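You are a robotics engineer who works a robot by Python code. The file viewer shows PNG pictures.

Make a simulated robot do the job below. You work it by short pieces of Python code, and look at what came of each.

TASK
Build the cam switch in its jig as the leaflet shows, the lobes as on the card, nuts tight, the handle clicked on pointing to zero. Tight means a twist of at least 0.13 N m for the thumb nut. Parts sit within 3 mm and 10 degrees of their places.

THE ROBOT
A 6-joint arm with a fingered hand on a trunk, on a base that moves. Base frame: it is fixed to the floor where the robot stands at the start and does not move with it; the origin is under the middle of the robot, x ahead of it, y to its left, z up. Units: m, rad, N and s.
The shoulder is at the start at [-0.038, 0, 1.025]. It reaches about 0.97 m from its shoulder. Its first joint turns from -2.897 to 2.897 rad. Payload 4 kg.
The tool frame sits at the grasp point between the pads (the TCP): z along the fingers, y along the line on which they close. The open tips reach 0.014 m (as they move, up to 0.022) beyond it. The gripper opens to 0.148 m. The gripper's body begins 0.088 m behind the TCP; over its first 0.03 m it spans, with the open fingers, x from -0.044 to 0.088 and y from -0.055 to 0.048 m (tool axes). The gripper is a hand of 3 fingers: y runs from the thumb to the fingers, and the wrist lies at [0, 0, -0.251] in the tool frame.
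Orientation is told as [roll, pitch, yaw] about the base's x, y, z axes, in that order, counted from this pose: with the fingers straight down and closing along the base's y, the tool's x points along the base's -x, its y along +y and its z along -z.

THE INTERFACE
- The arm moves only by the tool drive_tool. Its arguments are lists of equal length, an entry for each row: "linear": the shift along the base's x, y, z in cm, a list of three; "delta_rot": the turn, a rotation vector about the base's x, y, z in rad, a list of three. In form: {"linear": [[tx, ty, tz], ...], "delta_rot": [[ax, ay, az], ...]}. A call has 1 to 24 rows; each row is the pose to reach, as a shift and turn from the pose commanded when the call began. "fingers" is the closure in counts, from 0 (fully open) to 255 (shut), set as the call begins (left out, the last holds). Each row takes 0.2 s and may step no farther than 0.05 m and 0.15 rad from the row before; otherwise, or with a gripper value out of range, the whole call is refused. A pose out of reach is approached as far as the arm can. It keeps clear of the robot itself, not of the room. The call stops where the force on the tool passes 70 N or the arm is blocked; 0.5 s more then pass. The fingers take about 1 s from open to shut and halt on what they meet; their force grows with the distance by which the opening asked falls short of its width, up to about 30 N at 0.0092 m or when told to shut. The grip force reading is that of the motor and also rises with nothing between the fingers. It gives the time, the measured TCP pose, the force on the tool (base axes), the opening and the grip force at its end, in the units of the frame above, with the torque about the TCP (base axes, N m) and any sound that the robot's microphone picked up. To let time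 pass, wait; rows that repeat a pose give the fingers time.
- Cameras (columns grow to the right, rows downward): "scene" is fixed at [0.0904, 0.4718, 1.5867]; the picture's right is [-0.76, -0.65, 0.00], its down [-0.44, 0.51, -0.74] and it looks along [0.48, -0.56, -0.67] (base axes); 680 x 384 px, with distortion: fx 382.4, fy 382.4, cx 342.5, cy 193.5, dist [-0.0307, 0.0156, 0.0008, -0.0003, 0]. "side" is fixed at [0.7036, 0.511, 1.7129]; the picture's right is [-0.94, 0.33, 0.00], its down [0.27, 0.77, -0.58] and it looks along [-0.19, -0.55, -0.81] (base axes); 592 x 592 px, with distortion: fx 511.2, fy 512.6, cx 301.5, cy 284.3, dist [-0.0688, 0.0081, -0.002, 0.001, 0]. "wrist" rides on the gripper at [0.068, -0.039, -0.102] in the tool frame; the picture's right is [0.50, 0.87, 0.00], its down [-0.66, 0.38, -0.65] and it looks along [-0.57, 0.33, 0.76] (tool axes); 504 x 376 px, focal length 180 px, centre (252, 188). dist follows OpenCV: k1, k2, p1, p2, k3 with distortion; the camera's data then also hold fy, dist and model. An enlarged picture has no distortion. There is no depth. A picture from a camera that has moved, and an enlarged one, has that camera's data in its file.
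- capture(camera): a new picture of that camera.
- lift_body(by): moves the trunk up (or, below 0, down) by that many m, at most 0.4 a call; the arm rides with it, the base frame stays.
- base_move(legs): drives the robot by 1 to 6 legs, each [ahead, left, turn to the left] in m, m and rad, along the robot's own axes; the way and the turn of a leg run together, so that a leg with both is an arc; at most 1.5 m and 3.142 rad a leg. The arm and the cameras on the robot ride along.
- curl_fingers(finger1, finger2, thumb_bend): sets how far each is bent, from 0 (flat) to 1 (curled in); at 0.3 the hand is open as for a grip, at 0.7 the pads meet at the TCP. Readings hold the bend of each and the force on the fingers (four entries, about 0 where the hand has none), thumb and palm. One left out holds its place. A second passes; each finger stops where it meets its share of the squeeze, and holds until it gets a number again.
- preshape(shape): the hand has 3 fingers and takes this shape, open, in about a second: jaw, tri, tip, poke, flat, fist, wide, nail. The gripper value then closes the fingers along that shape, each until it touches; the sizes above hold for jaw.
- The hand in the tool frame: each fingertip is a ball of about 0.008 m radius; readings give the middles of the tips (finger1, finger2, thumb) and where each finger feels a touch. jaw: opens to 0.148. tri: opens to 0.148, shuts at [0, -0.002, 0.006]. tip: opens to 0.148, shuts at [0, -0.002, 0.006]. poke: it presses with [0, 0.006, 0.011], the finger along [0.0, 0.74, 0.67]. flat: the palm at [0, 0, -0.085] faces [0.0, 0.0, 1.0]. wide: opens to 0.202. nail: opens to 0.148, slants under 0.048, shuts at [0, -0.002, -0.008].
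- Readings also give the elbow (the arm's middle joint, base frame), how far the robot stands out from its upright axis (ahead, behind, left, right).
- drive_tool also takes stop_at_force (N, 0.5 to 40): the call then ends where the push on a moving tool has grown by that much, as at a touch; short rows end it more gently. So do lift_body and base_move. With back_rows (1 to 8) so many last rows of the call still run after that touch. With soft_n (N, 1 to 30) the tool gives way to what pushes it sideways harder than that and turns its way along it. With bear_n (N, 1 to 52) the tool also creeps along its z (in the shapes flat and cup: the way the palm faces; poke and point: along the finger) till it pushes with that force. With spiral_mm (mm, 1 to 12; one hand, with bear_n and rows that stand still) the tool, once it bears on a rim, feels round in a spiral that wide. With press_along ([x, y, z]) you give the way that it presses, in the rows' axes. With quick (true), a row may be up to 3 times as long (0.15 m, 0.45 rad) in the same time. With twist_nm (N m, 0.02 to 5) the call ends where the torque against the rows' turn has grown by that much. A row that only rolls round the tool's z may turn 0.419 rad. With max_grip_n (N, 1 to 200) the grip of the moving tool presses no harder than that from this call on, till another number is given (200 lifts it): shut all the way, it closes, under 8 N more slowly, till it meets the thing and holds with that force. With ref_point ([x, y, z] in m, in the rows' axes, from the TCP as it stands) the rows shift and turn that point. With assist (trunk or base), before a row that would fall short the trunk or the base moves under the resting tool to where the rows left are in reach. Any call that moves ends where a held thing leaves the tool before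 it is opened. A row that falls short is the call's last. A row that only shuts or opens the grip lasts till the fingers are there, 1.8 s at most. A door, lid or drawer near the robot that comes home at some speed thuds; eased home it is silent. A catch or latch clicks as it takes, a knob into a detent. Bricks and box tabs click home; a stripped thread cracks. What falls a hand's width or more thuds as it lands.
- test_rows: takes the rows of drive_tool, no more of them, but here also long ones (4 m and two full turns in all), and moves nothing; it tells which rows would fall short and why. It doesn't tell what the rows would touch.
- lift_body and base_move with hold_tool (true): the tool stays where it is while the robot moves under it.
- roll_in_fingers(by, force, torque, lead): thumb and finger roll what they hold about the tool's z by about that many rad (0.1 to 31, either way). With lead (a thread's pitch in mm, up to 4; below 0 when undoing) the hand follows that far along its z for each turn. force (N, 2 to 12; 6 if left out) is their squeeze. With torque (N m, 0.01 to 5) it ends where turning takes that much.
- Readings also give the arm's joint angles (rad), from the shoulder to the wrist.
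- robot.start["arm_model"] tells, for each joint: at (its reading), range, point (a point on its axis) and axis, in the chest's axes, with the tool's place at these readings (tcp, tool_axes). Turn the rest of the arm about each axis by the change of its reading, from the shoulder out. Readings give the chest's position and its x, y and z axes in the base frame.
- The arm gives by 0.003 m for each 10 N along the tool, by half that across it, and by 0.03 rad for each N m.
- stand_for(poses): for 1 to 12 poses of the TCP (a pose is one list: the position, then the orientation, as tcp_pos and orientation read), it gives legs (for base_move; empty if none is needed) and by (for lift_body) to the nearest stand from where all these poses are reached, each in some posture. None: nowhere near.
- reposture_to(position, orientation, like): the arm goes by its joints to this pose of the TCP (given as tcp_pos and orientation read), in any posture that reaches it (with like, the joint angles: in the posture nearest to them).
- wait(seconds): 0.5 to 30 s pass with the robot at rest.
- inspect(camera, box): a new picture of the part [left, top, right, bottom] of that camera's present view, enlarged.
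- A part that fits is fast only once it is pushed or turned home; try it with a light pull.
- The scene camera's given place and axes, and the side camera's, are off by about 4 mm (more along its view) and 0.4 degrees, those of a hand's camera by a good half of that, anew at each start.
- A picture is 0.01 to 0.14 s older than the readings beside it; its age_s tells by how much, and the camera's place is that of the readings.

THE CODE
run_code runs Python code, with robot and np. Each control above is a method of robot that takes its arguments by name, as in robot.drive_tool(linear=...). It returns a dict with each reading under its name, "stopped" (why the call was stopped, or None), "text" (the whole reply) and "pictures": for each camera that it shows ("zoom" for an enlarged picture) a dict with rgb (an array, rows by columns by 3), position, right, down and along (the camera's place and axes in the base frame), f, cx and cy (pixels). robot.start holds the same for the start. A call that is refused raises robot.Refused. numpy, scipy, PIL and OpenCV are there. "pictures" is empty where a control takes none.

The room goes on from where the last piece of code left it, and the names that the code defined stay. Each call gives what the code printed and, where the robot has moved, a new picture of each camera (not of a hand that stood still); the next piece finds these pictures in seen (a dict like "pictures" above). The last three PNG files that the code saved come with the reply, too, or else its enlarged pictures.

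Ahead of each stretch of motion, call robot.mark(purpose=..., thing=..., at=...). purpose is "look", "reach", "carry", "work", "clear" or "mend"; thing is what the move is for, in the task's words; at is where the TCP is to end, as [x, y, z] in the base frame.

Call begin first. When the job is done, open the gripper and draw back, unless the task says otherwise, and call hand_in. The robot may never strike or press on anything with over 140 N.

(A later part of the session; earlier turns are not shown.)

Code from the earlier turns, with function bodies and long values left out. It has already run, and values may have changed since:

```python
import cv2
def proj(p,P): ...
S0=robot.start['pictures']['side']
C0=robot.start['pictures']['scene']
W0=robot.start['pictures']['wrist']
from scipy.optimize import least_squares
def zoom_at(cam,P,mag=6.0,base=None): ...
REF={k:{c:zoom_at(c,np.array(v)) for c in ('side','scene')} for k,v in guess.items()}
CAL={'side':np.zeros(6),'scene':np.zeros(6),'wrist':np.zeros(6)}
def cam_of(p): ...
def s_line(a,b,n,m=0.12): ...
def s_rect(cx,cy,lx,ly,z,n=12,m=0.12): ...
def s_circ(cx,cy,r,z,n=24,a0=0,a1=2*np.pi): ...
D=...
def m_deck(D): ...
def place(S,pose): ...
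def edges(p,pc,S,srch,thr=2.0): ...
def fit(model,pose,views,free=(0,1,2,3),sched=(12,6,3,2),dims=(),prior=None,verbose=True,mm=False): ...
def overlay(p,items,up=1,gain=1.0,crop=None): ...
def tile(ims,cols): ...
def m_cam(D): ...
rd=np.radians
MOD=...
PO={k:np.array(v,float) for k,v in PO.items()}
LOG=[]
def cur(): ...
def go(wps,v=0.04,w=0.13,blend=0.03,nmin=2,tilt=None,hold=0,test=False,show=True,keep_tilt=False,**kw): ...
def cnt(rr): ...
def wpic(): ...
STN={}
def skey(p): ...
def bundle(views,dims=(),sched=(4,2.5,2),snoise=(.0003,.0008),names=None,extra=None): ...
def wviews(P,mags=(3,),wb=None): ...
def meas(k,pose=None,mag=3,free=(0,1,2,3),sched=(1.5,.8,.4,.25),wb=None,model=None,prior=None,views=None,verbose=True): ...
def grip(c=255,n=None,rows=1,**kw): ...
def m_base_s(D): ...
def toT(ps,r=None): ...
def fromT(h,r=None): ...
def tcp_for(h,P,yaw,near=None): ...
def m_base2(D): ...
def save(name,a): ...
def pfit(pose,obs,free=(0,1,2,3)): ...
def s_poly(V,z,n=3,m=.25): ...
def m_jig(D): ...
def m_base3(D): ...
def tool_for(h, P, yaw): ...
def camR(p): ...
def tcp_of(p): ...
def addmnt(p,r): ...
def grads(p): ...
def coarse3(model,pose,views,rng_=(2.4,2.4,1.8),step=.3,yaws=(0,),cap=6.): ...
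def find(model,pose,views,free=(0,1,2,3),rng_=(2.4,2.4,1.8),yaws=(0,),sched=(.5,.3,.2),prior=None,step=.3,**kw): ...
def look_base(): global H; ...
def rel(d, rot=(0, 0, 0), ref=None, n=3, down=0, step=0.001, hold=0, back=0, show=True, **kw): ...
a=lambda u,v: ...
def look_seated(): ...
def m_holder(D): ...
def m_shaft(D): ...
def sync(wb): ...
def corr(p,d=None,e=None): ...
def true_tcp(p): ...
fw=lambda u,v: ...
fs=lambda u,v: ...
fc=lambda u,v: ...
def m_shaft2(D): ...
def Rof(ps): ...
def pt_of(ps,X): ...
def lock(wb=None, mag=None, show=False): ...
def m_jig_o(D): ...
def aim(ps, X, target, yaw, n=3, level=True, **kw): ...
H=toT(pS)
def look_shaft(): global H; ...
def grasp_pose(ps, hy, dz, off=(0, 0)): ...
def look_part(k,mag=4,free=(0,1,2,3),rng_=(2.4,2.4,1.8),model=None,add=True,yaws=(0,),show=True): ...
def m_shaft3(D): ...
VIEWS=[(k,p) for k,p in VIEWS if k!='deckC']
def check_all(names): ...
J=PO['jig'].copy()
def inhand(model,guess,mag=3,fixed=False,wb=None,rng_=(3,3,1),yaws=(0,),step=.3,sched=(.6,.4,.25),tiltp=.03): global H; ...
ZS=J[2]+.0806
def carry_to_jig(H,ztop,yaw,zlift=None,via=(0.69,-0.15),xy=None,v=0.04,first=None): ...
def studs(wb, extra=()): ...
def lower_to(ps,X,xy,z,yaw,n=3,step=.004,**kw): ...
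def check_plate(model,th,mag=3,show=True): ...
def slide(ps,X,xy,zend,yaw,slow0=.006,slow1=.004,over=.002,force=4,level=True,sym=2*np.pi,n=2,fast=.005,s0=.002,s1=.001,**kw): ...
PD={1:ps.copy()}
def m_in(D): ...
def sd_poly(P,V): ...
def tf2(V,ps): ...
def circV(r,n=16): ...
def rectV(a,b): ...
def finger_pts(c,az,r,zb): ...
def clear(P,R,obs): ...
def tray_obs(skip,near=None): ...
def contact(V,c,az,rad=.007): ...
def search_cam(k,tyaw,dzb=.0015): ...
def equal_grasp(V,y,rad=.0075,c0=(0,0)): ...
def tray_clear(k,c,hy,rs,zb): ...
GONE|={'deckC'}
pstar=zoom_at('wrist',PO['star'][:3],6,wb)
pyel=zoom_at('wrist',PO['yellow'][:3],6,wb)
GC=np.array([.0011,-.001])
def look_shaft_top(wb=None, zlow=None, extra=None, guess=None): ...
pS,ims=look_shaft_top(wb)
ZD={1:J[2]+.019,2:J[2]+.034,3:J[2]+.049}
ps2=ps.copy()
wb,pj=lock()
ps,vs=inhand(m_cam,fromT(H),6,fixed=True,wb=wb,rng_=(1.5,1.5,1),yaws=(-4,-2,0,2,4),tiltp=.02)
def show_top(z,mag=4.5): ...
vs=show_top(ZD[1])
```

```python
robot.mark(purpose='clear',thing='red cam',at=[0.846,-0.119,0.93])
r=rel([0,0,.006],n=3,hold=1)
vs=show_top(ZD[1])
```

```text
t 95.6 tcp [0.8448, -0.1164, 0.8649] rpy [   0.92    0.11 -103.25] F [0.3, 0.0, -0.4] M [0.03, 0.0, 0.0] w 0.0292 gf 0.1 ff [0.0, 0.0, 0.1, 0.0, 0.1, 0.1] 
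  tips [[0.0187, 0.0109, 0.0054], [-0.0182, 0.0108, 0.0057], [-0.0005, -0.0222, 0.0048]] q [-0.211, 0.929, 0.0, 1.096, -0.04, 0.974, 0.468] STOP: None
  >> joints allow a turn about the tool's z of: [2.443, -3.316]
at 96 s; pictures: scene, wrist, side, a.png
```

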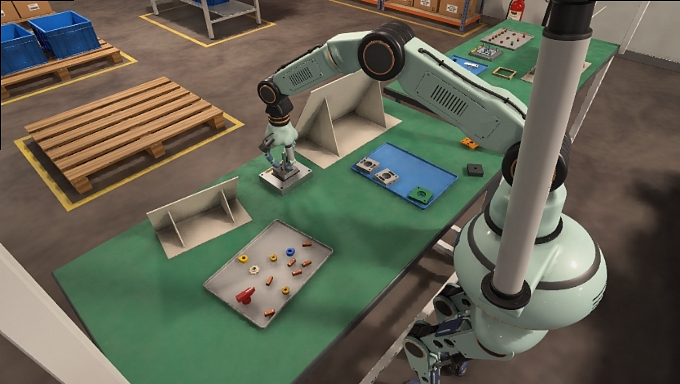

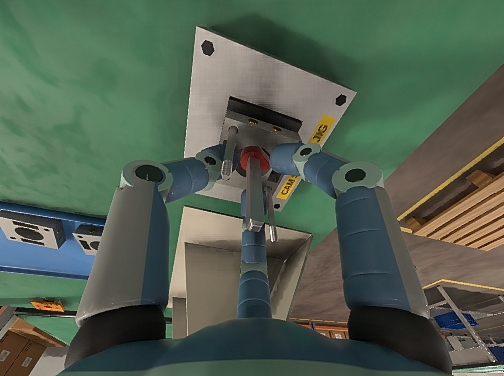

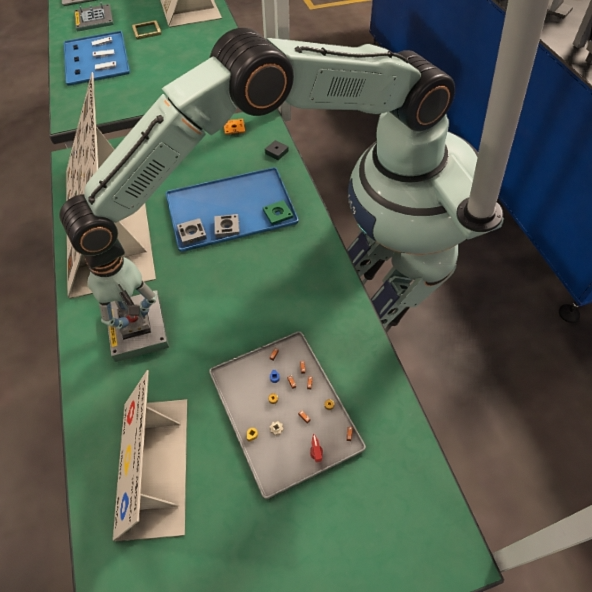

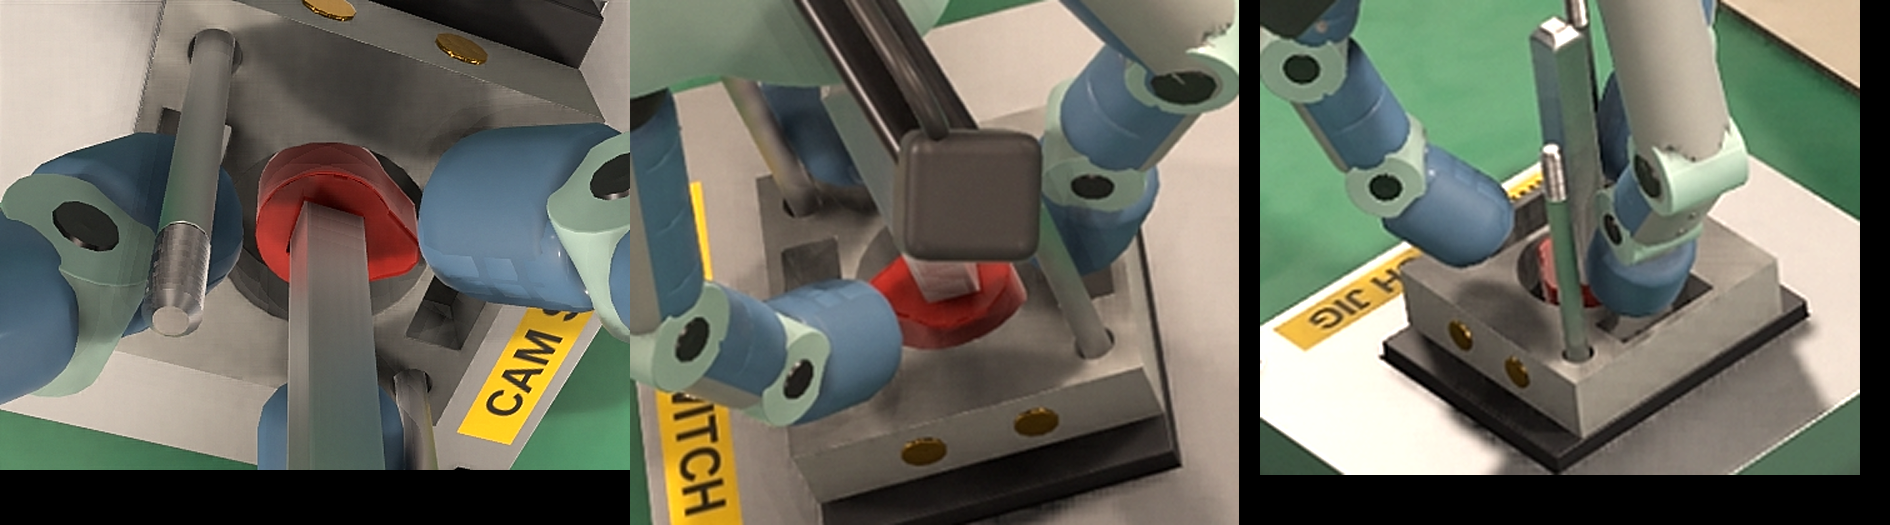

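```python
def m_cam2(D):
    return np.vstack([s_rect(0,0,D['sq'],D['sq'],0,6,.15),s_circ(0,0,D['camr'],0,36,rd(55),rd(305)),s_line([.0068,.0067,0],[.0132,.002,0],8),s_line([.0068,-.0067,0],[.0132,-.002,0],8)])
wb,pj=lock();vs=[zoom_at('wrist',[J[0],J[1],ZD[1]],6,wb),zoom_at('side',[J[0],J[1],ZD[1]]),zoom_at('scene',[J[0],J[1],ZD[1]])]
g=coarse3(m_cam2,[J[0],J[1],ZD[1]+.003,J[3],0,0],vs,(1.2,1.2,5),.3,yaws=(-3,0,3))
ps=fit(m_cam2,g,vs,free=range(6),sched=(.5,.3),mm=True,prior=[1,1,1,1,.05,.05]);print((ps[:3]-[J[0],J[1],ZD[1]])*1e3)
pd1=fit(m_deck,[J[0],J[1],ZD[1],J[3]],vs,sched=(1,.6,.4),mm=True);print((pd1[:3]-[J[0],J[1],ZD[1]])*1e3)
pS,ims=look_shaft_top(wb)
save('a.png',overlay(vs[0],[place(m_cam2(D),ps),place(m_deck(D),pd1)],2.5,1.7))
```

```text
lock [ 0.65  0.06 -0.61 -0.03 -0.02 -0.05] n 110 / 144
pose [ 0.8458 -0.1192  0.8448] yaw [-2.61 -0.   -0.39] n 166 inl 0.72 med 0.93 {}
[-0.32278676  0.3393251   0.09249173]
pose [ 0.8461 -0.12    0.845 ] yaw [-1.51] n 324 inl 0.81 med 0.82 {}
[-0.02292448 -0.44018503  0.2568612 ]
shaft top - jig mm [ 0.31 -0.34] yaw 0.89
at 96 s; pictures: a.png
```

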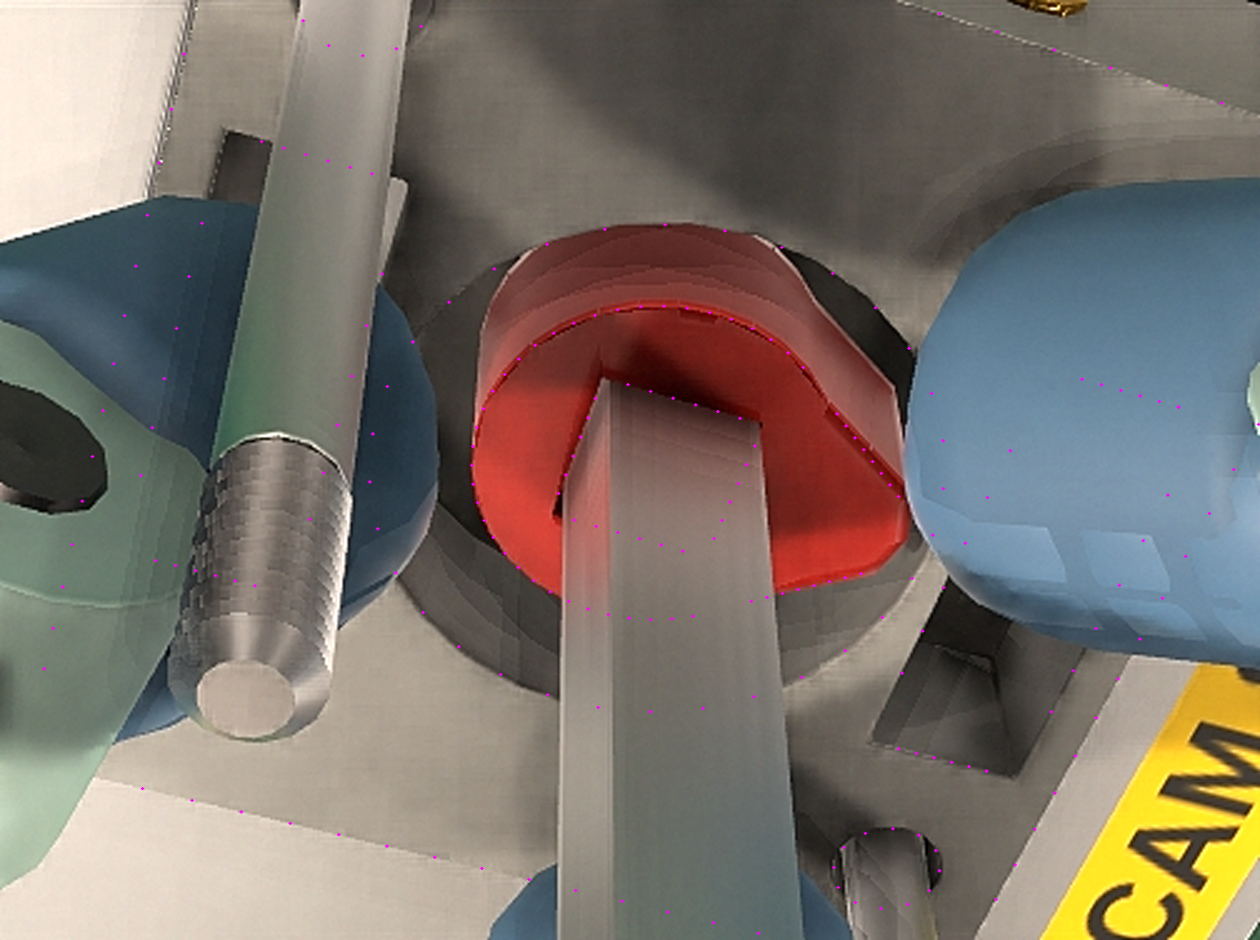

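```python
GONE|={'red'};PD[1]=pd1.copy()
A=np.array([(b,np.hypot(t[0],t[1]),t[2]) for l in LOG if l['grip_force']<.4 for b,t in zip(l['bend'],l['fingertips'])]);A=np.unique(A.round(4),axis=0)
cf=np.polyfit(A[:,1],A[:,0],2);print(cf,np.polyval(cf,[.008,.0143,.02,.045,.082]),np.abs(np.polyval(cf,A[:,1])-A[:,0]).max())
print([(l['bend'],l['fingertips']) for l in LOG[-8:-5]])
p,o=cur()
r=go([[p[0],p[1],0.928,o[2]]],v=0.03,show=False,keep_tilt=True)
k='br4';hy=PO[k][3]+np.pi/2;BOFF=np.array([0,-.0034]);G=grasp_pose(PO[k],hy,.0003,BOFF+GC)
robot.mark(purpose='reach',thing='contact bridge for the low deck, back slot',at=G[:3].tolist())
r=go([[p[0]-.02,p[1],0.942,o[2]],[0.70,-0.05,0.93,rd(-35)],[G[0],G[1],0.885,hy],[G[0],G[1],G[2]+.025,hy]],v=0.045,w=.148,blend=[.015,.08,.025],fingers=cnt(0.0195))
ps,v=look_part(k,6)
```

```text
[-9.34107082 -4.8186513   0.73476268] [0.69561564 0.66394581 0.63465323 0.4990077  0.27682391] 0.008599427058705311
[([0.66, 0.66, 0.66], [[0.0137, 0.0084, 0.0051], [-0.0132, 0.0065, 0.0058], [0.0001, -0.0148, 0.0065]]), ([0.62, 0.62, 0.63], [[0.0185, 0.0113, 0.0056], [-0.0188, 0.0114, 0.0062], [-0.0003, -0.0223, 0.0057]]), ([0.63, 0.62, 0.63], [[0.0185, 0.0113, 0.0056], [-0.0188, 0.0114, 0.0062], [-0.0003, -0.0223, 0.0057]])]
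t 101.9 tcp [0.5465, 0.1181, 0.8468] rpy [-4.000e-01  6.000e-02  6.383e+01] F [-0.4, -0.5, 0.3] M [0.03, -0.04, 0.02] w 0.0234 gf 0.1 ff [0.0, 0.0, 0.0, 0.0, 0.0, 0.0] 
  tips [[0.0163, 0.01, 0.0059], [-0.017, 0.0095, 0.0063], [0.0, -0.0192, 0.0061]] q [-0.827, 0.682, 0.0, 1.794, -0.192, 0.581, -1.698] STOP: None
  >> joints allow a turn about the tool's z of: [4.712, -1.222]
pose [0.5523 0.1206 0.8131] yaw [-26.6] n 50 inl 0.86 med 0.79 {}
br4 seen - stored mm [ 0.87  3.38 -1.08] tcp(pic) [0.5462 0.1173 0.8477]
at 102 s; pictures: scene, wrist, side, a.png
```

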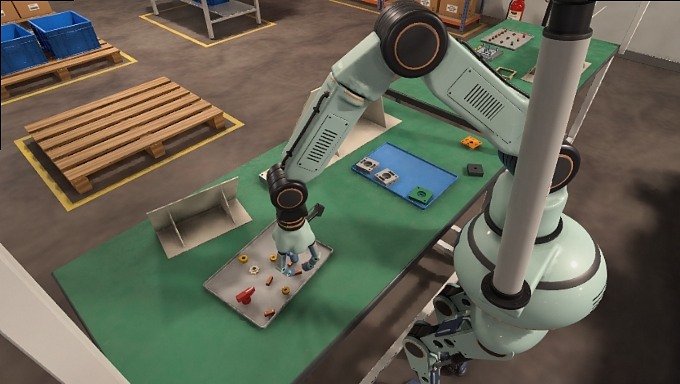

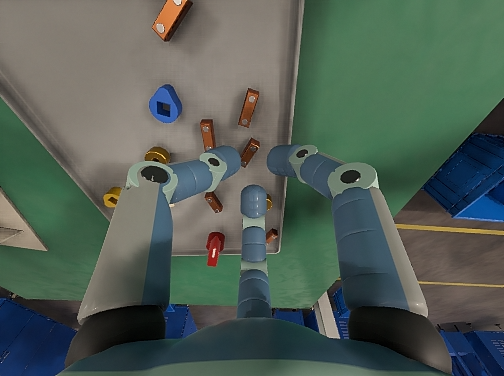

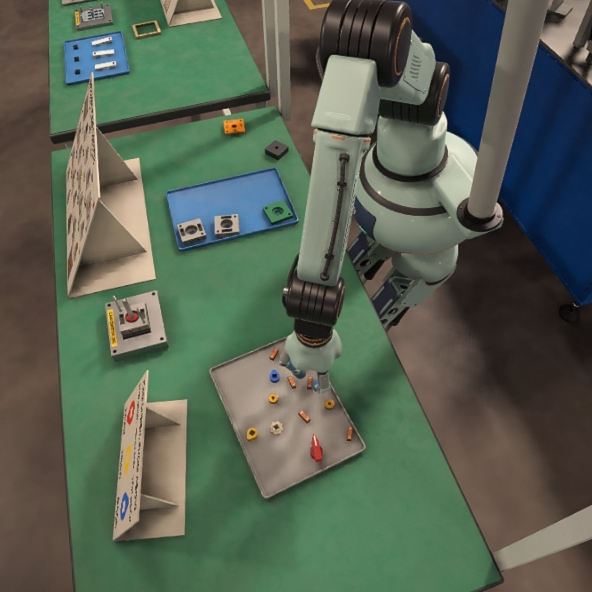

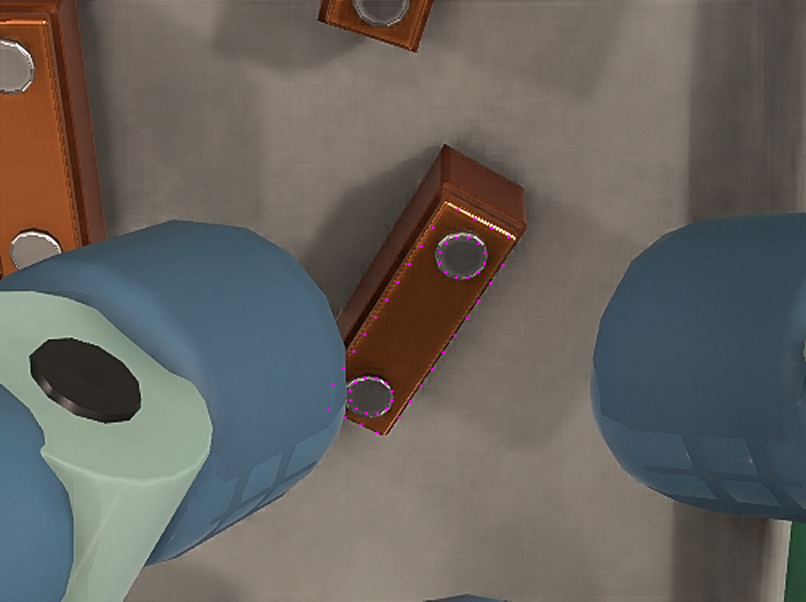

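```python
wb=wpic();VB={k:zoom_at('wrist',PO[k][:3]+[0,.002,-.003],6,wb) for k in('br1','br2','br3','br4','br5','br6','blue','nut1','handle','yellow')}
save('a.png',tile([np.clip(cv2.resize(VB[k]['rgb'],None,fx=1.25,fy=1.25,interpolation=cv2.INTER_CUBIC)*1.5,0,255) for k in ('br1','br2','br3','br5','nut1','handle')],3))
```

```text
at 102 s; pictures: a.png
```

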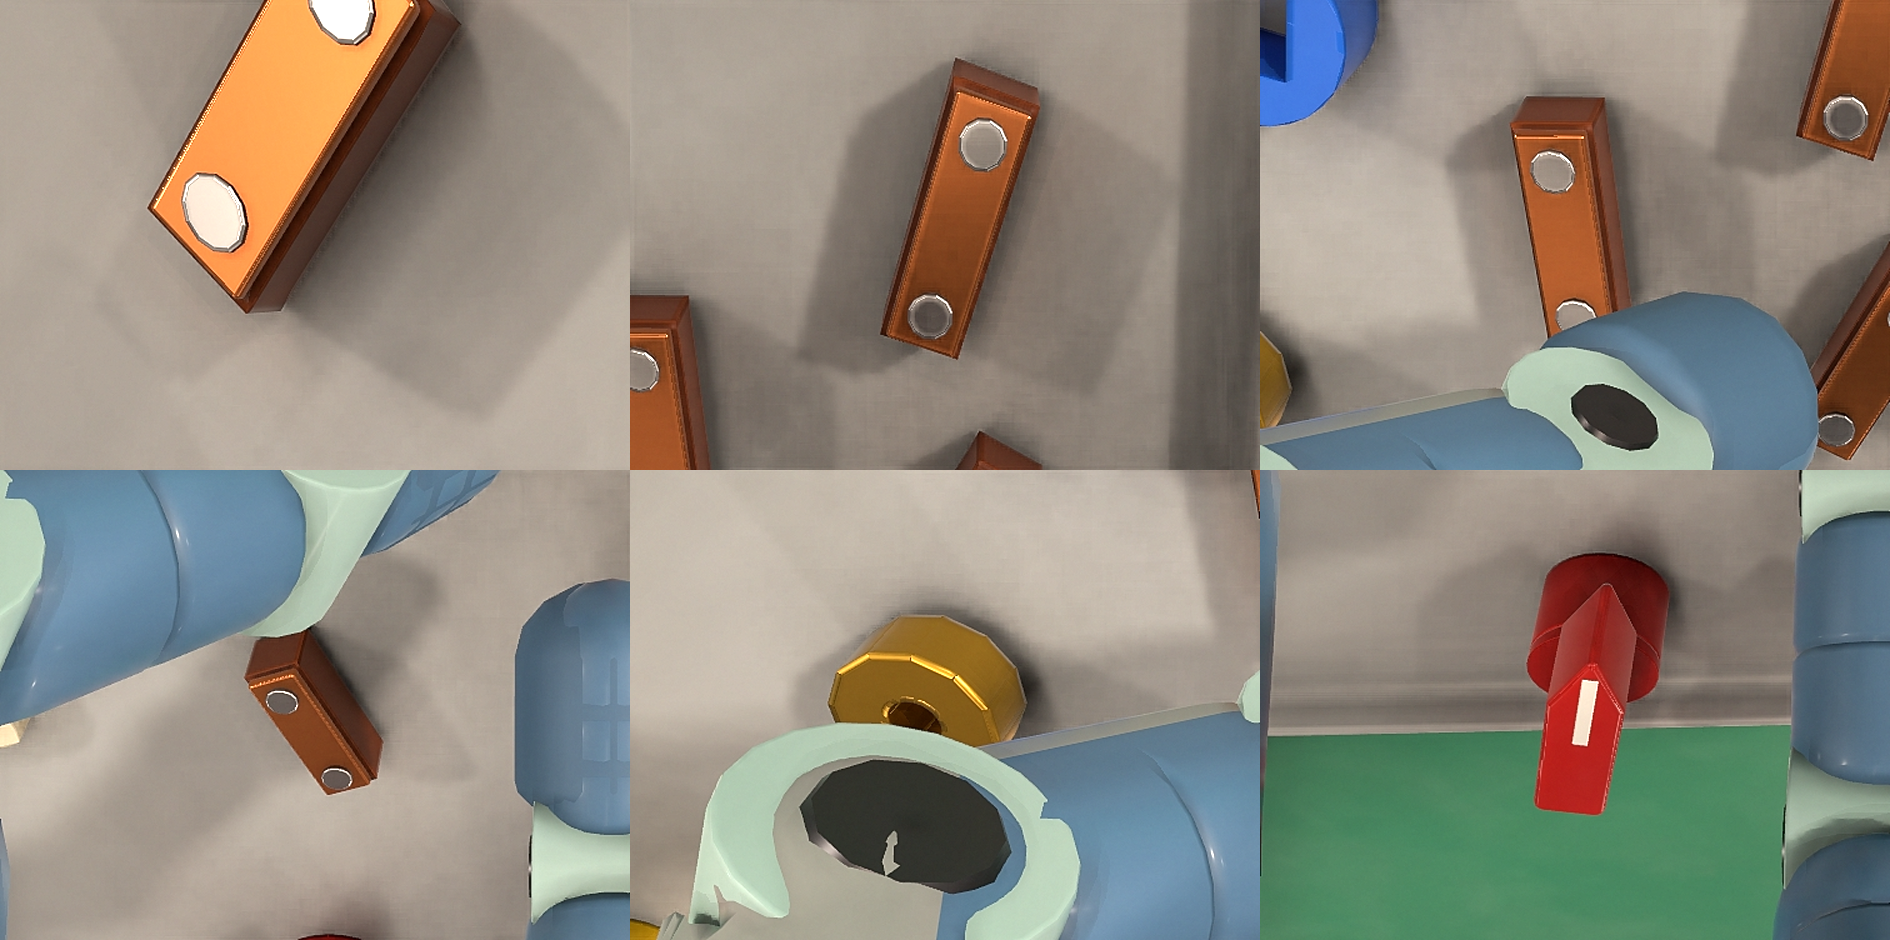

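```python
def withn(S,n1=(0,0,1),n2=None):
    if S.shape[1]==12: return S
    n1=np.broadcast_to(np.array(n1,float),(len(S),3));n2=n1 if n2 is None else np.broadcast_to(np.array(n2,float),(len(S),3));return np.hstack([S,n1,n2])
def place(S,pose):
    R=Rof(pose).as_matrix();return np.hstack([S[:,:3]@R.T+pose[:3]]+[S[:,i:i+3]@R.T for i in range(3,S.shape[1],3)])
def vis(S,pc):
    if S.shape[1]<12: return np.ones(len(S),bool)
    v=pc['position']-S[:,:3];v/=np.linalg.norm(v,axis=1)[:,None]
    return np.maximum((v*S[:,6:9]).sum(1),(v*S[:,9:12]).sum(1))>.06
_edges0=edges if '_edges0' not in globals() else _edges0
def edges(p,pc,S,srch,thr=2.0):
    e,n,ok=_edges0(p,pc,S[:,:6],srch,thr);return e,n,ok&vis(S,pc)
_ov0=overlay if '_ov0' not in globals() else _ov0
def overlay(p,items,up=1,gain=1.0,crop=None): return _ov0(p,[S[vis(S,corr(p))] for S in items],up,gain,crop)
def coarse3(model,pose,views,rng_=(2.4,2.4,1.8),step=.3,yaws=(0,),cap=6.):
    pose=np.array(pose,float);g=[np.arange(-int(a/step+1e-6),int(a/step+1e-6)+1)*step*1e-3 for a in rng_];T=np.stack(np.meshgrid(*g,indexing='ij'),-1).reshape(-1,3);best=(-1,)
    for dy in yaws:
        ps=pose.copy();ps[3]+=rd(dy);S=place(model(D),ps);sc=np.zeros(len(T))
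        for p in views:
            pc=corr(p);G=grads(p);h,w=G.shape[:2];uv=proj(pc,S[:,:3]);m=(uv[:,0]>-20)&(uv[:,0]<w+20)&(uv[:,1]>-20)&(uv[:,1]<h+20)&((S[:,:3]-pc['position'])@pc['along']>.01)&vis(S,pc)
            if not m.any(): continue
            s=S[m];uv=uv[m];Jm=np.stack([(proj(pc,s[:,:3]+1e-4*e)-uv)/1e-4 for e in np.eye(3)],-1)
            t=np.einsum('nij,nj->ni',Jm,s[:,3:6]);t/=np.linalg.norm(t,axis=1)[:,None];n=np.c_[-t[:,1],t[:,0]]
            Q=uv[None]+np.einsum('nij,tj->tni',Jm,T);u=np.floor(Q[...,0]).astype(int);v=np.floor(Q[...,1]).astype(int);ok=(u>=0)&(u<w)&(v>=0)&(v<h)
            A=G[np.clip(v,0,h-1),np.clip(u,0,w-1)];gn=A[...,0]*n[:,0]**2+2*A[...,1]*n[:,0]*n[:,1]+A[...,2]*n[:,1]**2;gt=A[...,0]+A[...,2]-gn
            e=np.clip(np.sqrt(np.maximum(gn,0))-np.sqrt(np.maximum(gt,0)),0,None);sc+=(np.tanh(e/cap)*ok).sum(1)
        i=sc.argmax()
        if sc[i]>best[0]: ps[:3]+=T[i];best=(sc[i],ps)
    return best[1]
def s_box(lx,ly,z0,z1,nx=6,ny=14,nz=5,top=True):
    S=[];a,b=lx/2,ly/2
    for sx in(1,-1):
        if top: S.append(withn(s_line([sx*a,-b,z0],[sx*a,b,z0],ny,.05),(0,0,1),(sx,0,0)));S.append(withn(s_line([-a,sx*b,z0],[a,sx*b,z0],nx),(0,0,1),(0,sx,0)))
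        S.append(withn(s_line([sx*a,-b,z1],[sx*a,b,z1],ny,.05),(0,0,-1),(sx,0,0)));S.append(withn(s_line([-a,sx*b,z1],[a,sx*b,z1],nx),(0,0,-1),(0,sx,0)))
        for sy in(1,-1): S.append(withn(s_line([sx*a,sy*b,z0],[sx*a,sy*b,z1],nz),(sx,0,0),(0,sy,0)))
    return np.vstack(S)
D.update(bw=.008,bl=.024,zb1=.0012,zb2=.0102,brr=.0022,bdz=.0003,brw=.007,brl=.023,bro=.008)
def m_br(D):
    S=[s_box(D['bw'],D['bl'],-D['zb1'],-D['zb2'],top=False)];a,b=D['brw']/2,D['brl']/2;A,B=D['bw']/2,D['bl']/2
    for s in(1,-1):
        S+=[withn(s_circ(0,s*D['bro'],D['brr'],D['bdz'],14))]
        S+=[withn(s_line([s*a,-b,0],[s*a,b,0],14,.05),(-s*.95,0,-.3)),withn(s_line([-a,s*b,0],[a,s*b,0],6),(0,-s*.95,-.3))]   # strip edges where they are the far outline
        S+=[withn(s_line([s*A,-B,-D['zb1']],[s*A,B,-D['zb1']],14,.05),(s*.95,0,.3)),withn(s_line([-A,s*B,-D['zb1']],[A,s*B,-D['zb1']],6),(0,s*.95,.3))]
    return np.vstack(S)
for i in range(1,7): MOD['br%d'%i]=m_br
for k in('red','yellow','blue'): MOD[k]=m_cam2
STN.pop(skey(wb),None);ims=[];dl=[]
for k in ('br1','br2','br3','br4','br5','blue'):
    ps=find(MOD[k],PO[k]+[.001,.002,0,0],[VB[k]],rng_=(2.1,2.1,1.2),prior=[1,1,.0002,1],verbose=False);dl.append(ps[:3]-PO[k][:3]);print(k,(dl[-1]*1e3).round(2))
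STN[skey(wb)]=np.r_[-np.median(dl,0),0,0,0]
VS=[(k,VB[k]) for k in ('br1','br2','br3','br4','br5','blue')]+[(k,REF[k][c]) for k in ('br1','br2','br3','br4','br5','blue','yellow','star') for c in('side','scene')]
pre={k:PO[k].copy() for k in PO};cal0={c:CAL[c].copy() for c in CAL}
def joint(views,dims,sched=(5,3,2)):
    ks=sorted({k for k,p in views});st=sorted({skey(p) for k,p in views if cam_of(p)=='wrist'})
    x=np.r_[np.concatenate([PO[k][:4] for k in ks]),[D[d] for d in dims],np.concatenate([STN.get(s,np.zeros(6)) for s in st])];o2=4*len(ks);o3=o2+len(dims);x0=x.copy()
    def geo(x):
        d=dict(D);d.update(zip(dims,x[o2:o3]));S={k:place(MOD[k](d),x[4*i:4*i+4]) for i,k in enumerate(ks)}
        return [(corr(p,CAL['wrist'],x[o3+6*st.index(skey(p)):][:6]) if cam_of(p)=='wrist' else corr(p),S[k]) for k,p in views]
    for sr in sched:
        E=[edges(p,pc,S,sr if cam_of(p)=='wrist' else min(sr,2)) for (k,p),(pc,S) in zip(views,geo(x))]
        def f(x): return np.concatenate([(((proj(pc,S[:,:3])-e)*n).sum(1)/max(.5,sr/5))[ok] for (pc,S),(e,n,ok) in zip(geo(x),E)]+[(x[o2:o3]-x0[o2:o3])/.0005,(x[o3:].reshape(-1,6)/[.002,.002,.002,.0005,.0005,.0005]).ravel()])
        x=least_squares(f,x,loss='cauchy',x_scale=1e-3,max_nfev=8).x
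    for i,k in enumerate(ks): PO[k]=x[4*i:4*i+4].copy();print(k,PO[k][:3].round(4),np.degrees(PO[k][3]).round(1),end=' | ')
    D.update(zip(dims,map(float,x[o2:o3])));print({d:round(D[d]*1e3,2) for d in dims})
    for i,s in enumerate(st): STN[s]=x[o3+6*i:][:6].copy();print('station',(STN[s]*1e3).round(2))
joint(VS,('bw','bl','zb1','zb2','brr','bdz','brw','brl','camr','sq'))
save('a.png',tile([overlay(VB[k],[place(MOD[k](D),PO[k])],1.25,1.5) for k in ('br1','br2','br3','br4','br5','blue')],3))
```

```text
br1 [1.14 1.48 2.54]
br2 [1.11 1.99 1.22]
br3 [1.56 2.51 0.81]
br4 [ 0.94  3.45 -0.96]
br5 [1.23 3.15 0.88]
blue [0.99 1.68 1.97]
blue [0.6115 0.0843 0.815 ] -102.9 | br1 [0.5971 0.0364 0.8144] -44.1 | br2 [0.5535 0.0814 0.8141] -14.5 | br3 [0.5835 0.1045 0.8143] 3.2 | br4 [0.5514 0.1174 0.8142] -26.5 | br5 [0.5842 0.1779 0.8142] 23.7 | star [0.6387 0.1806 0.813 ] 15.4 | yellow [0.6834 0.1774 0.8147] 38.5 | {'bw': 8.02, 'bl': 23.88, 'zb1': 0.46, 'zb2': 8.89, 'brr': 2.06, 'bdz': 0.77, 'brw': 6.76, 'brl': 23.09, 'camr': 9.45, 'sq': 8.55}
station [ 0.15 -1.57 -1.21 -0.67  8.31  0.57]
at 102 s; pictures: a.png
```

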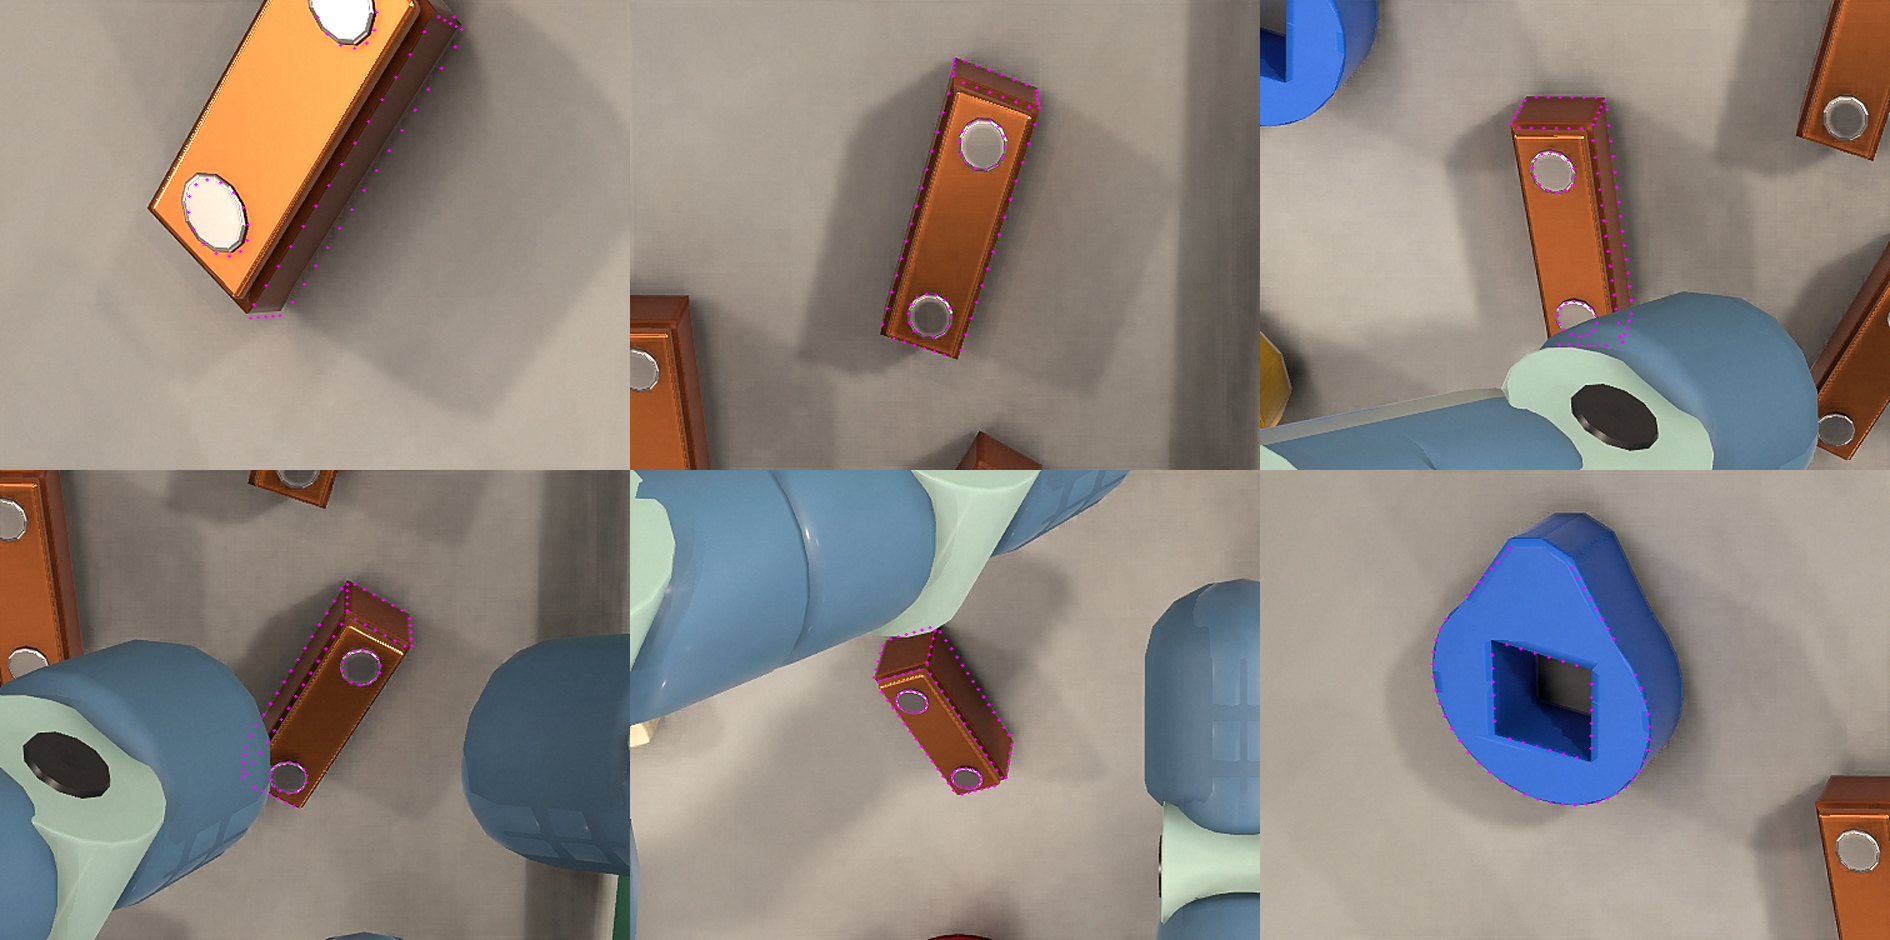

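```python
VIEWS=[(k,p) for k,p in VIEWS if k!='red']
VIEWS+=[(k,VB[k]) for k in ('br2','br3','br4','br5','blue')]+[('star',pstar),('yellow',pyel),('jig',pj)]
STN.pop(skey(pstar),None);d_=[]
for k,p_ in (('star',pstar),('yellow',pyel)):
    q=find(MOD[k],PO[k]+[.002,.001,0,0],[p_],rng_=(1.5,1.5,1.2),prior=[1,1,.0002,1],verbose=False);d_.append(q[:3]-PO[k][:3]);print(k,d_[-1]*1e3)
STN[skey(pstar)]=np.r_[-np.mean(d_,0),0,0,0]
D.update(zb1=.0008,zb2=.0098,bdz=.0005,bw=.008,bl=.024)
zj=PO['jig'][2];Jold=PO['jig'].copy()
bundle(VIEWS,dims=('zb1','zb2','brr','bdz','brw','brl','camr','sq','str'),sched=(6,4,3,2),snoise=(.0006,.001))
dz=zj-PO['jig'][2];print('dz',dz)
for c,p_ in (('side',S0),('scene',C0),('wrist',W0)): CAL[c][:3]+=camR(p_).T@np.array([0,0,dz])
for k in {k for k,p in VIEWS}: PO[k][2]+=dz
print('wrist mount shift, hand axes mm',(camR(W0)@CAL['wrist'][:3]*1e3).round(2),'before',(camR(W0)@cal0['wrist'][:3]*1e3).round(2))
print({k:round(PO[k][2],4) for k in PO})
save('a.png',tile([overlay(VB[k],[place(MOD[k](D),PO[k])],1.25,1.5) for k in ('br1','br2','br3','br4','br5','blue')],3))
```

```text
star [2.22442285 0.70676832 0.29861065]
yellow [2.04447135 0.58351865 0.60544491]
side [-1.69 -2.57  3.5  -0.84 -0.5   2.19] sd [0.9  1.43 1.84 0.54 0.8  0.7 ]
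scene [-3.59 -2.79 -2.48  4.14 -1.32 -0.9 ] sd [0.9  1.76 1.57 0.69 0.75 0.58]
wrist [-1.58  0.21  4.24  3.72  0.07  1.62] sd [0.28 1.47 1.71 0.6  0.68 0.73]
base [ 0.6369 -0.4182  0.8151] -0.46 sd [0.32 0.28 2.24]
blue [0.6119 0.0851 0.8162] -103.54 sd [0.33 0.3  2.24]
br1 [0.5975 0.0369 0.8157] -44.07 sd [0.31 0.3  2.25]
br2 [0.5538 0.0822 0.8157] -14.75 sd [0.33 0.3  2.25]
br3 [0.5839 0.1053 0.8157] 2.95 sd [0.33 0.3  2.25]
br4 [0.5518 0.1183 0.8158] -26.49 sd [0.34 0.3  2.25]
br5 [0.5847 0.1787 0.8158] 23.53 sd [0.37 0.3  2.25]
br6 [0.5187 0.2362 0.8157] -27.23 sd [0.41 0.32 2.25]
deckA [ 0.6834 -0.3328  0.8202] 2.19 sd [0.29 0.28 2.24]
deckB [ 0.6006 -0.323   0.8202] 78.03 sd [0.29 0.27 2.24]
dial [ 0.4879 -0.6825  0.8134] -99.93 sd [0.45 0.34 2.26]
green [ 0.473  -0.3262  0.8152] 6.18 sd [0.3  0.3  2.24]
holder [ 0.4054 -0.5474  0.8178] 34.38 sd [0.39 0.34 2.25]
jig [ 0.8463 -0.1191  0.8269] -1.56 sd [0.28 0.31 2.24]
nut1 [0.6281 0.1269 0.8175] -0.04 sd [0.35 0.32 2.24]
nut2 [0.5332 0.1729 0.8175] 0.04 sd [0.38 0.32 2.24]
star [0.6393 0.1814 0.8145] 15.44 sd [0.37 0.3  2.24]
yellow [0.6839 0.1781 0.8162] 38.77 sd [0.36 0.3  2.24]
{'zb1': -0.59, 'zb2': 9.08, 'brr': 2.01, 'bdz': 0.46, 'brw': 6.53, 'brl': 22.75, 'camr': 9.48, 'sq': 8.57, 'str': 7.12}
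station noise [[-0.04, -0.51, -1.04, -0.23, 0.3, -0.85], [-0.53, -0.15, 0.73, -0.37, 0.33, -0.24], [-0.14, -0.08, 0.49, 0.24, 0.17, -0.44], [-0.81, 0.01, 0.33, -0.0, 0.29, 0.31], [0.63, -0.3, 0.61, -0.27, -0.39, -0.1], [1.35, 0.34, 0.4, -0.14, -0.43, -0.01], [-1.04, -0.13, -0.2, -0.27, -0.22, 0.07], [0.13, 0.04, -0.32, 0.1, 0.01, -0.07]] med 0.435
dz -0.001207660791288978
wrist mount shift, hand axes mm [ 3.33  0.09 -4.28] before [ 3.93 -0.47 -4.05]
{'jig': np.float64(0.8257), 'base': np.float64(0.8139), 'deckA': np.float64(0.819), 'deckB': np.float64(0.819), 'deckC': np.float64(0.8191), 'green': np.float64(0.814), 'dial': np.float64(0.8122), 'red': np.float64(0.8147), 'yellow': np.float64(0.815), 'blue': np.float64(0.815), 'star': np.float64(0.8133), 'nut1': np.float64(0.8163), 'nut2': np.float64(0.8163), 'br1': np.float64(0.8145), 'br2': np.float64(0.8145), 'br3': np.float64(0.8145), 'br4': np.float64(0.8146), 'br5': np.float64(0.8146), 'br6': np.float64(0.8145), 'holder': np.float64(0.8166), 'handle': np.float64(0.836)}
at 102 s; pictures: a.png
```

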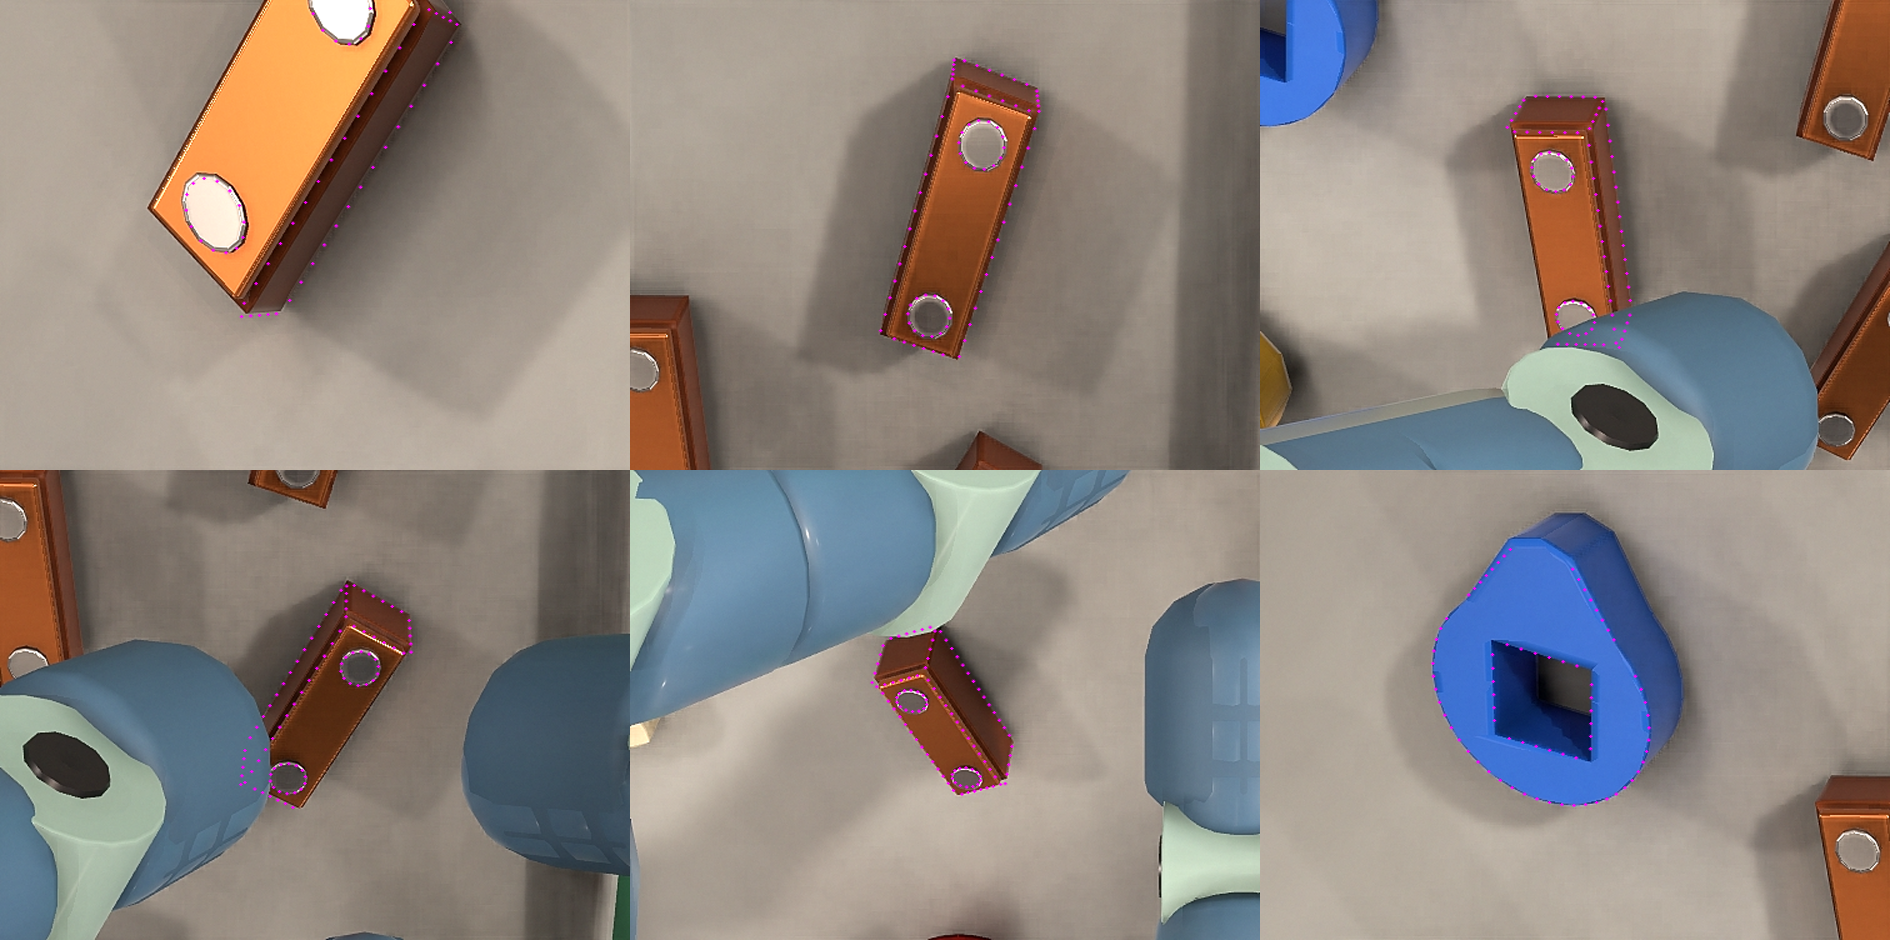

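```python
big=lambda p,r0,r1,c0,c1,s:np.clip(cv2.resize(p['rgb'][r0:r1,c0:c1],None,fx=s,fy=s,interpolation=cv2.INTER_CUBIC)*2.0,0,255)
save('a.png',tile([big(VB['br4'],70,290,190,350,4),big(VB['br5'],100,280,170,330,4),big(VB['br3'],50,270,170,330,4)],3))
```

```text
at 102 s; pictures: a.png
```

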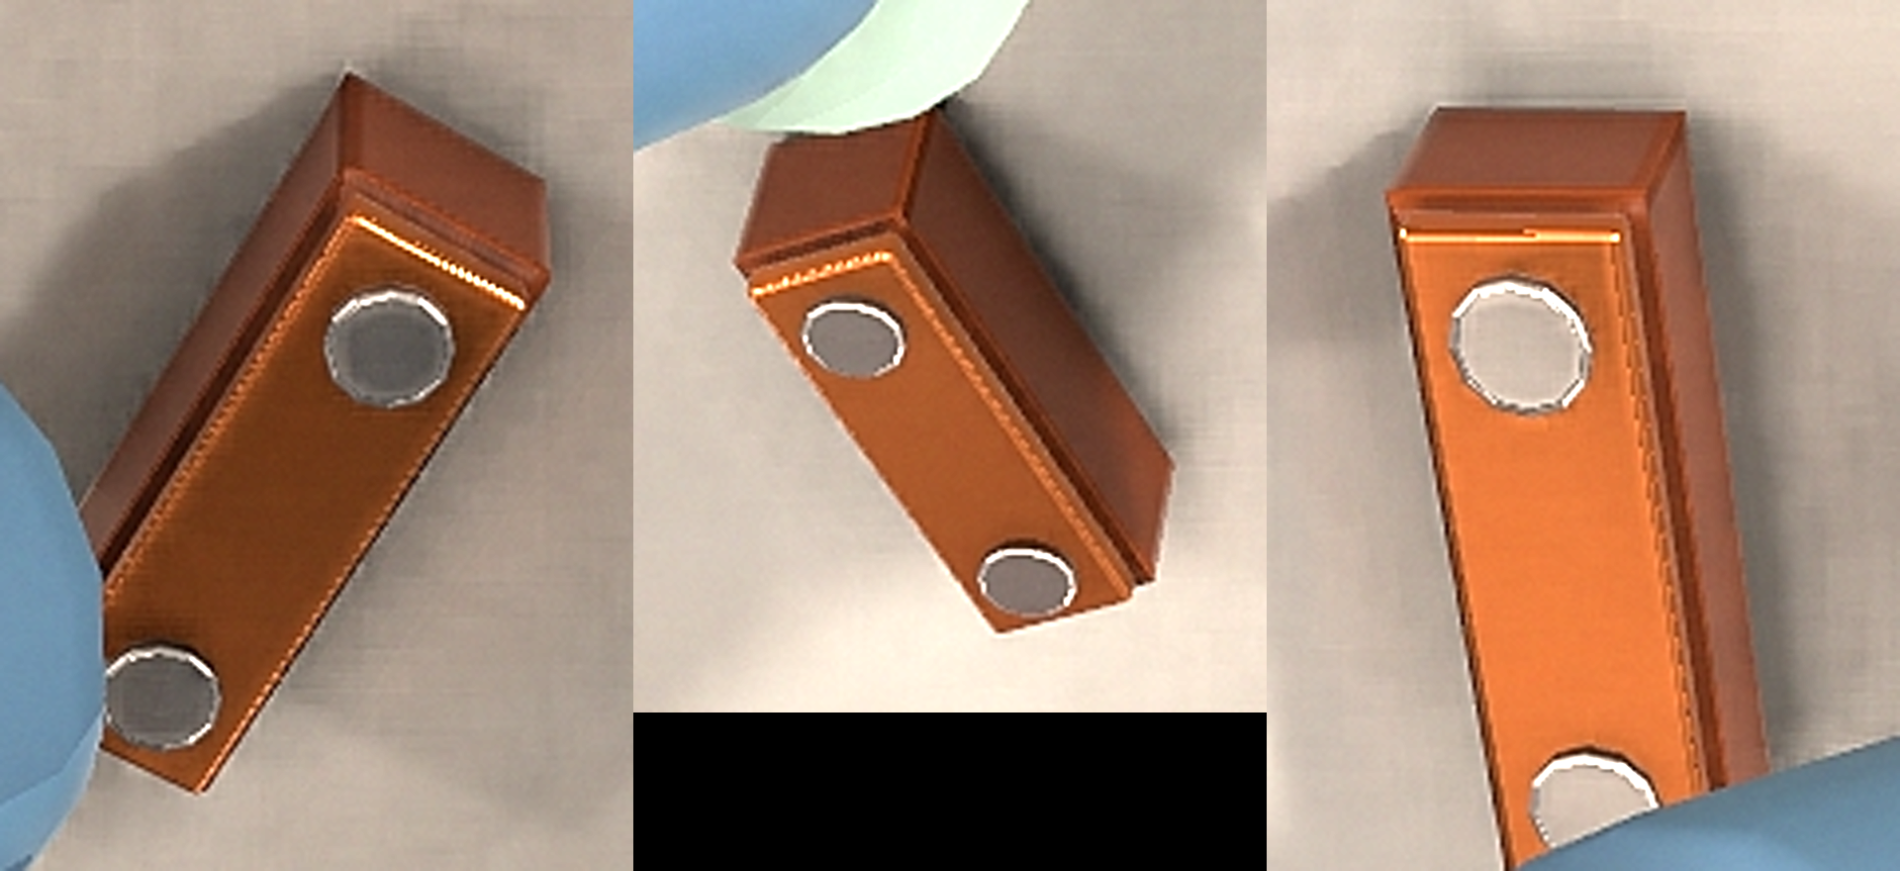

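```python
s_=1900/1920
f4=lambda u,v:(u/s_/4+190,v/s_/4+70);f5=lambda u,v:((u/s_-640)/4+170,v/s_/4+100);f3=lambda u,v:((u/s_-1280)/4+170,v/s_/4+50)
ob=[('br4',f4,'b',1,-1,(350,72)),('br4',f4,'b',-1,-1,(546,181)),('br4',f4,'t',1,-1,(347,171)),('br4',f4,'t',-1,-1,(551,277)),('br4',f4,'d',0,-1,(390,347)),('br4',f4,'d',0,1,(160,697)),('br4',f4,'s',-1,1,(200,796)),
('br5',f5,'b',1,-1,(770,147)),('br5',f5,'b',-1,1,(1175,462)),('br5',f5,'t',1,-1,(733,265)),('br5',f5,'t',-1,-1,(902,217)),('br5',f5,'t',-1,1,(1156,578)),('br5',f5,'d',0,-1,(854,340)),('br5',f5,'d',0,1,(1027,582)),('br5',f5,'s',1,1,(998,634)),('br5',f5,'s',-1,1,(1133,597)),
('br3',f3,'b',1,-1,(1438,107)),('br3',f3,'b',-1,-1,(1686,112)),('br3',f3,'t',1,-1,(1386,192)),('br3',f3,'t',-1,-1,(1647,195)),('br3',f3,'d',0,-1,(1521,346))]
def f(x):
    r=[]
    for k,ff,t,sx,sy,uv in ob:
        i=['br3','br4','br5'].index(k);ps=np.r_[x[3*i:3*i+2],0,x[3*i+2]];zb,zt,zs,zd,w,l=x[9:]
        X={'b':[sx*w/2,sy*l/2,zb],'t':[sx*w/2,sy*l/2,zt],'s':[sx*(w/2-.0005),sy*(l/2-.0005),zs],'d':[0,sy*.008,zd]}[t]
        r+=list(proj(corr(VB[k]),pt_of(ps,X))[0]-ff(*uv))
    return np.r_[r,(x[12]-.815)/.00005]
s=least_squares(f,np.r_[np.concatenate([PO[k][[0,1,3]] for k in('br3','br4','br5')]),.805,.8135,.8145,.815,.008,.024],x_scale=1e-3);print(s.x.round(5),s.fun.round(1))
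```

```text
[ 0.58392  0.10525  0.05072  0.55177  0.11814 -0.46613  0.58467  0.17896
  0.41805  0.80539  0.81276  0.81421  0.815    0.00798  0.02387] [-0.3 -0.  -0.2  0.1  0.  -0.7  0.1  0.8  0.   0.3  0.3 -0.2  0.2 -0.4
 -0.3  0.2  0.  -0.   0.3 -0.4 -0.1 -0.2 -0.4  0.3 -0.2  0.   0.3 -0.2
 -0.2  0.   0.6  0.4  0.1 -0.   0.  -0.2  0.3 -0.1 -0.4  0.3  0.   0.1
  0. ]
at 102 s; pictures: none, as the robot has not moved
```

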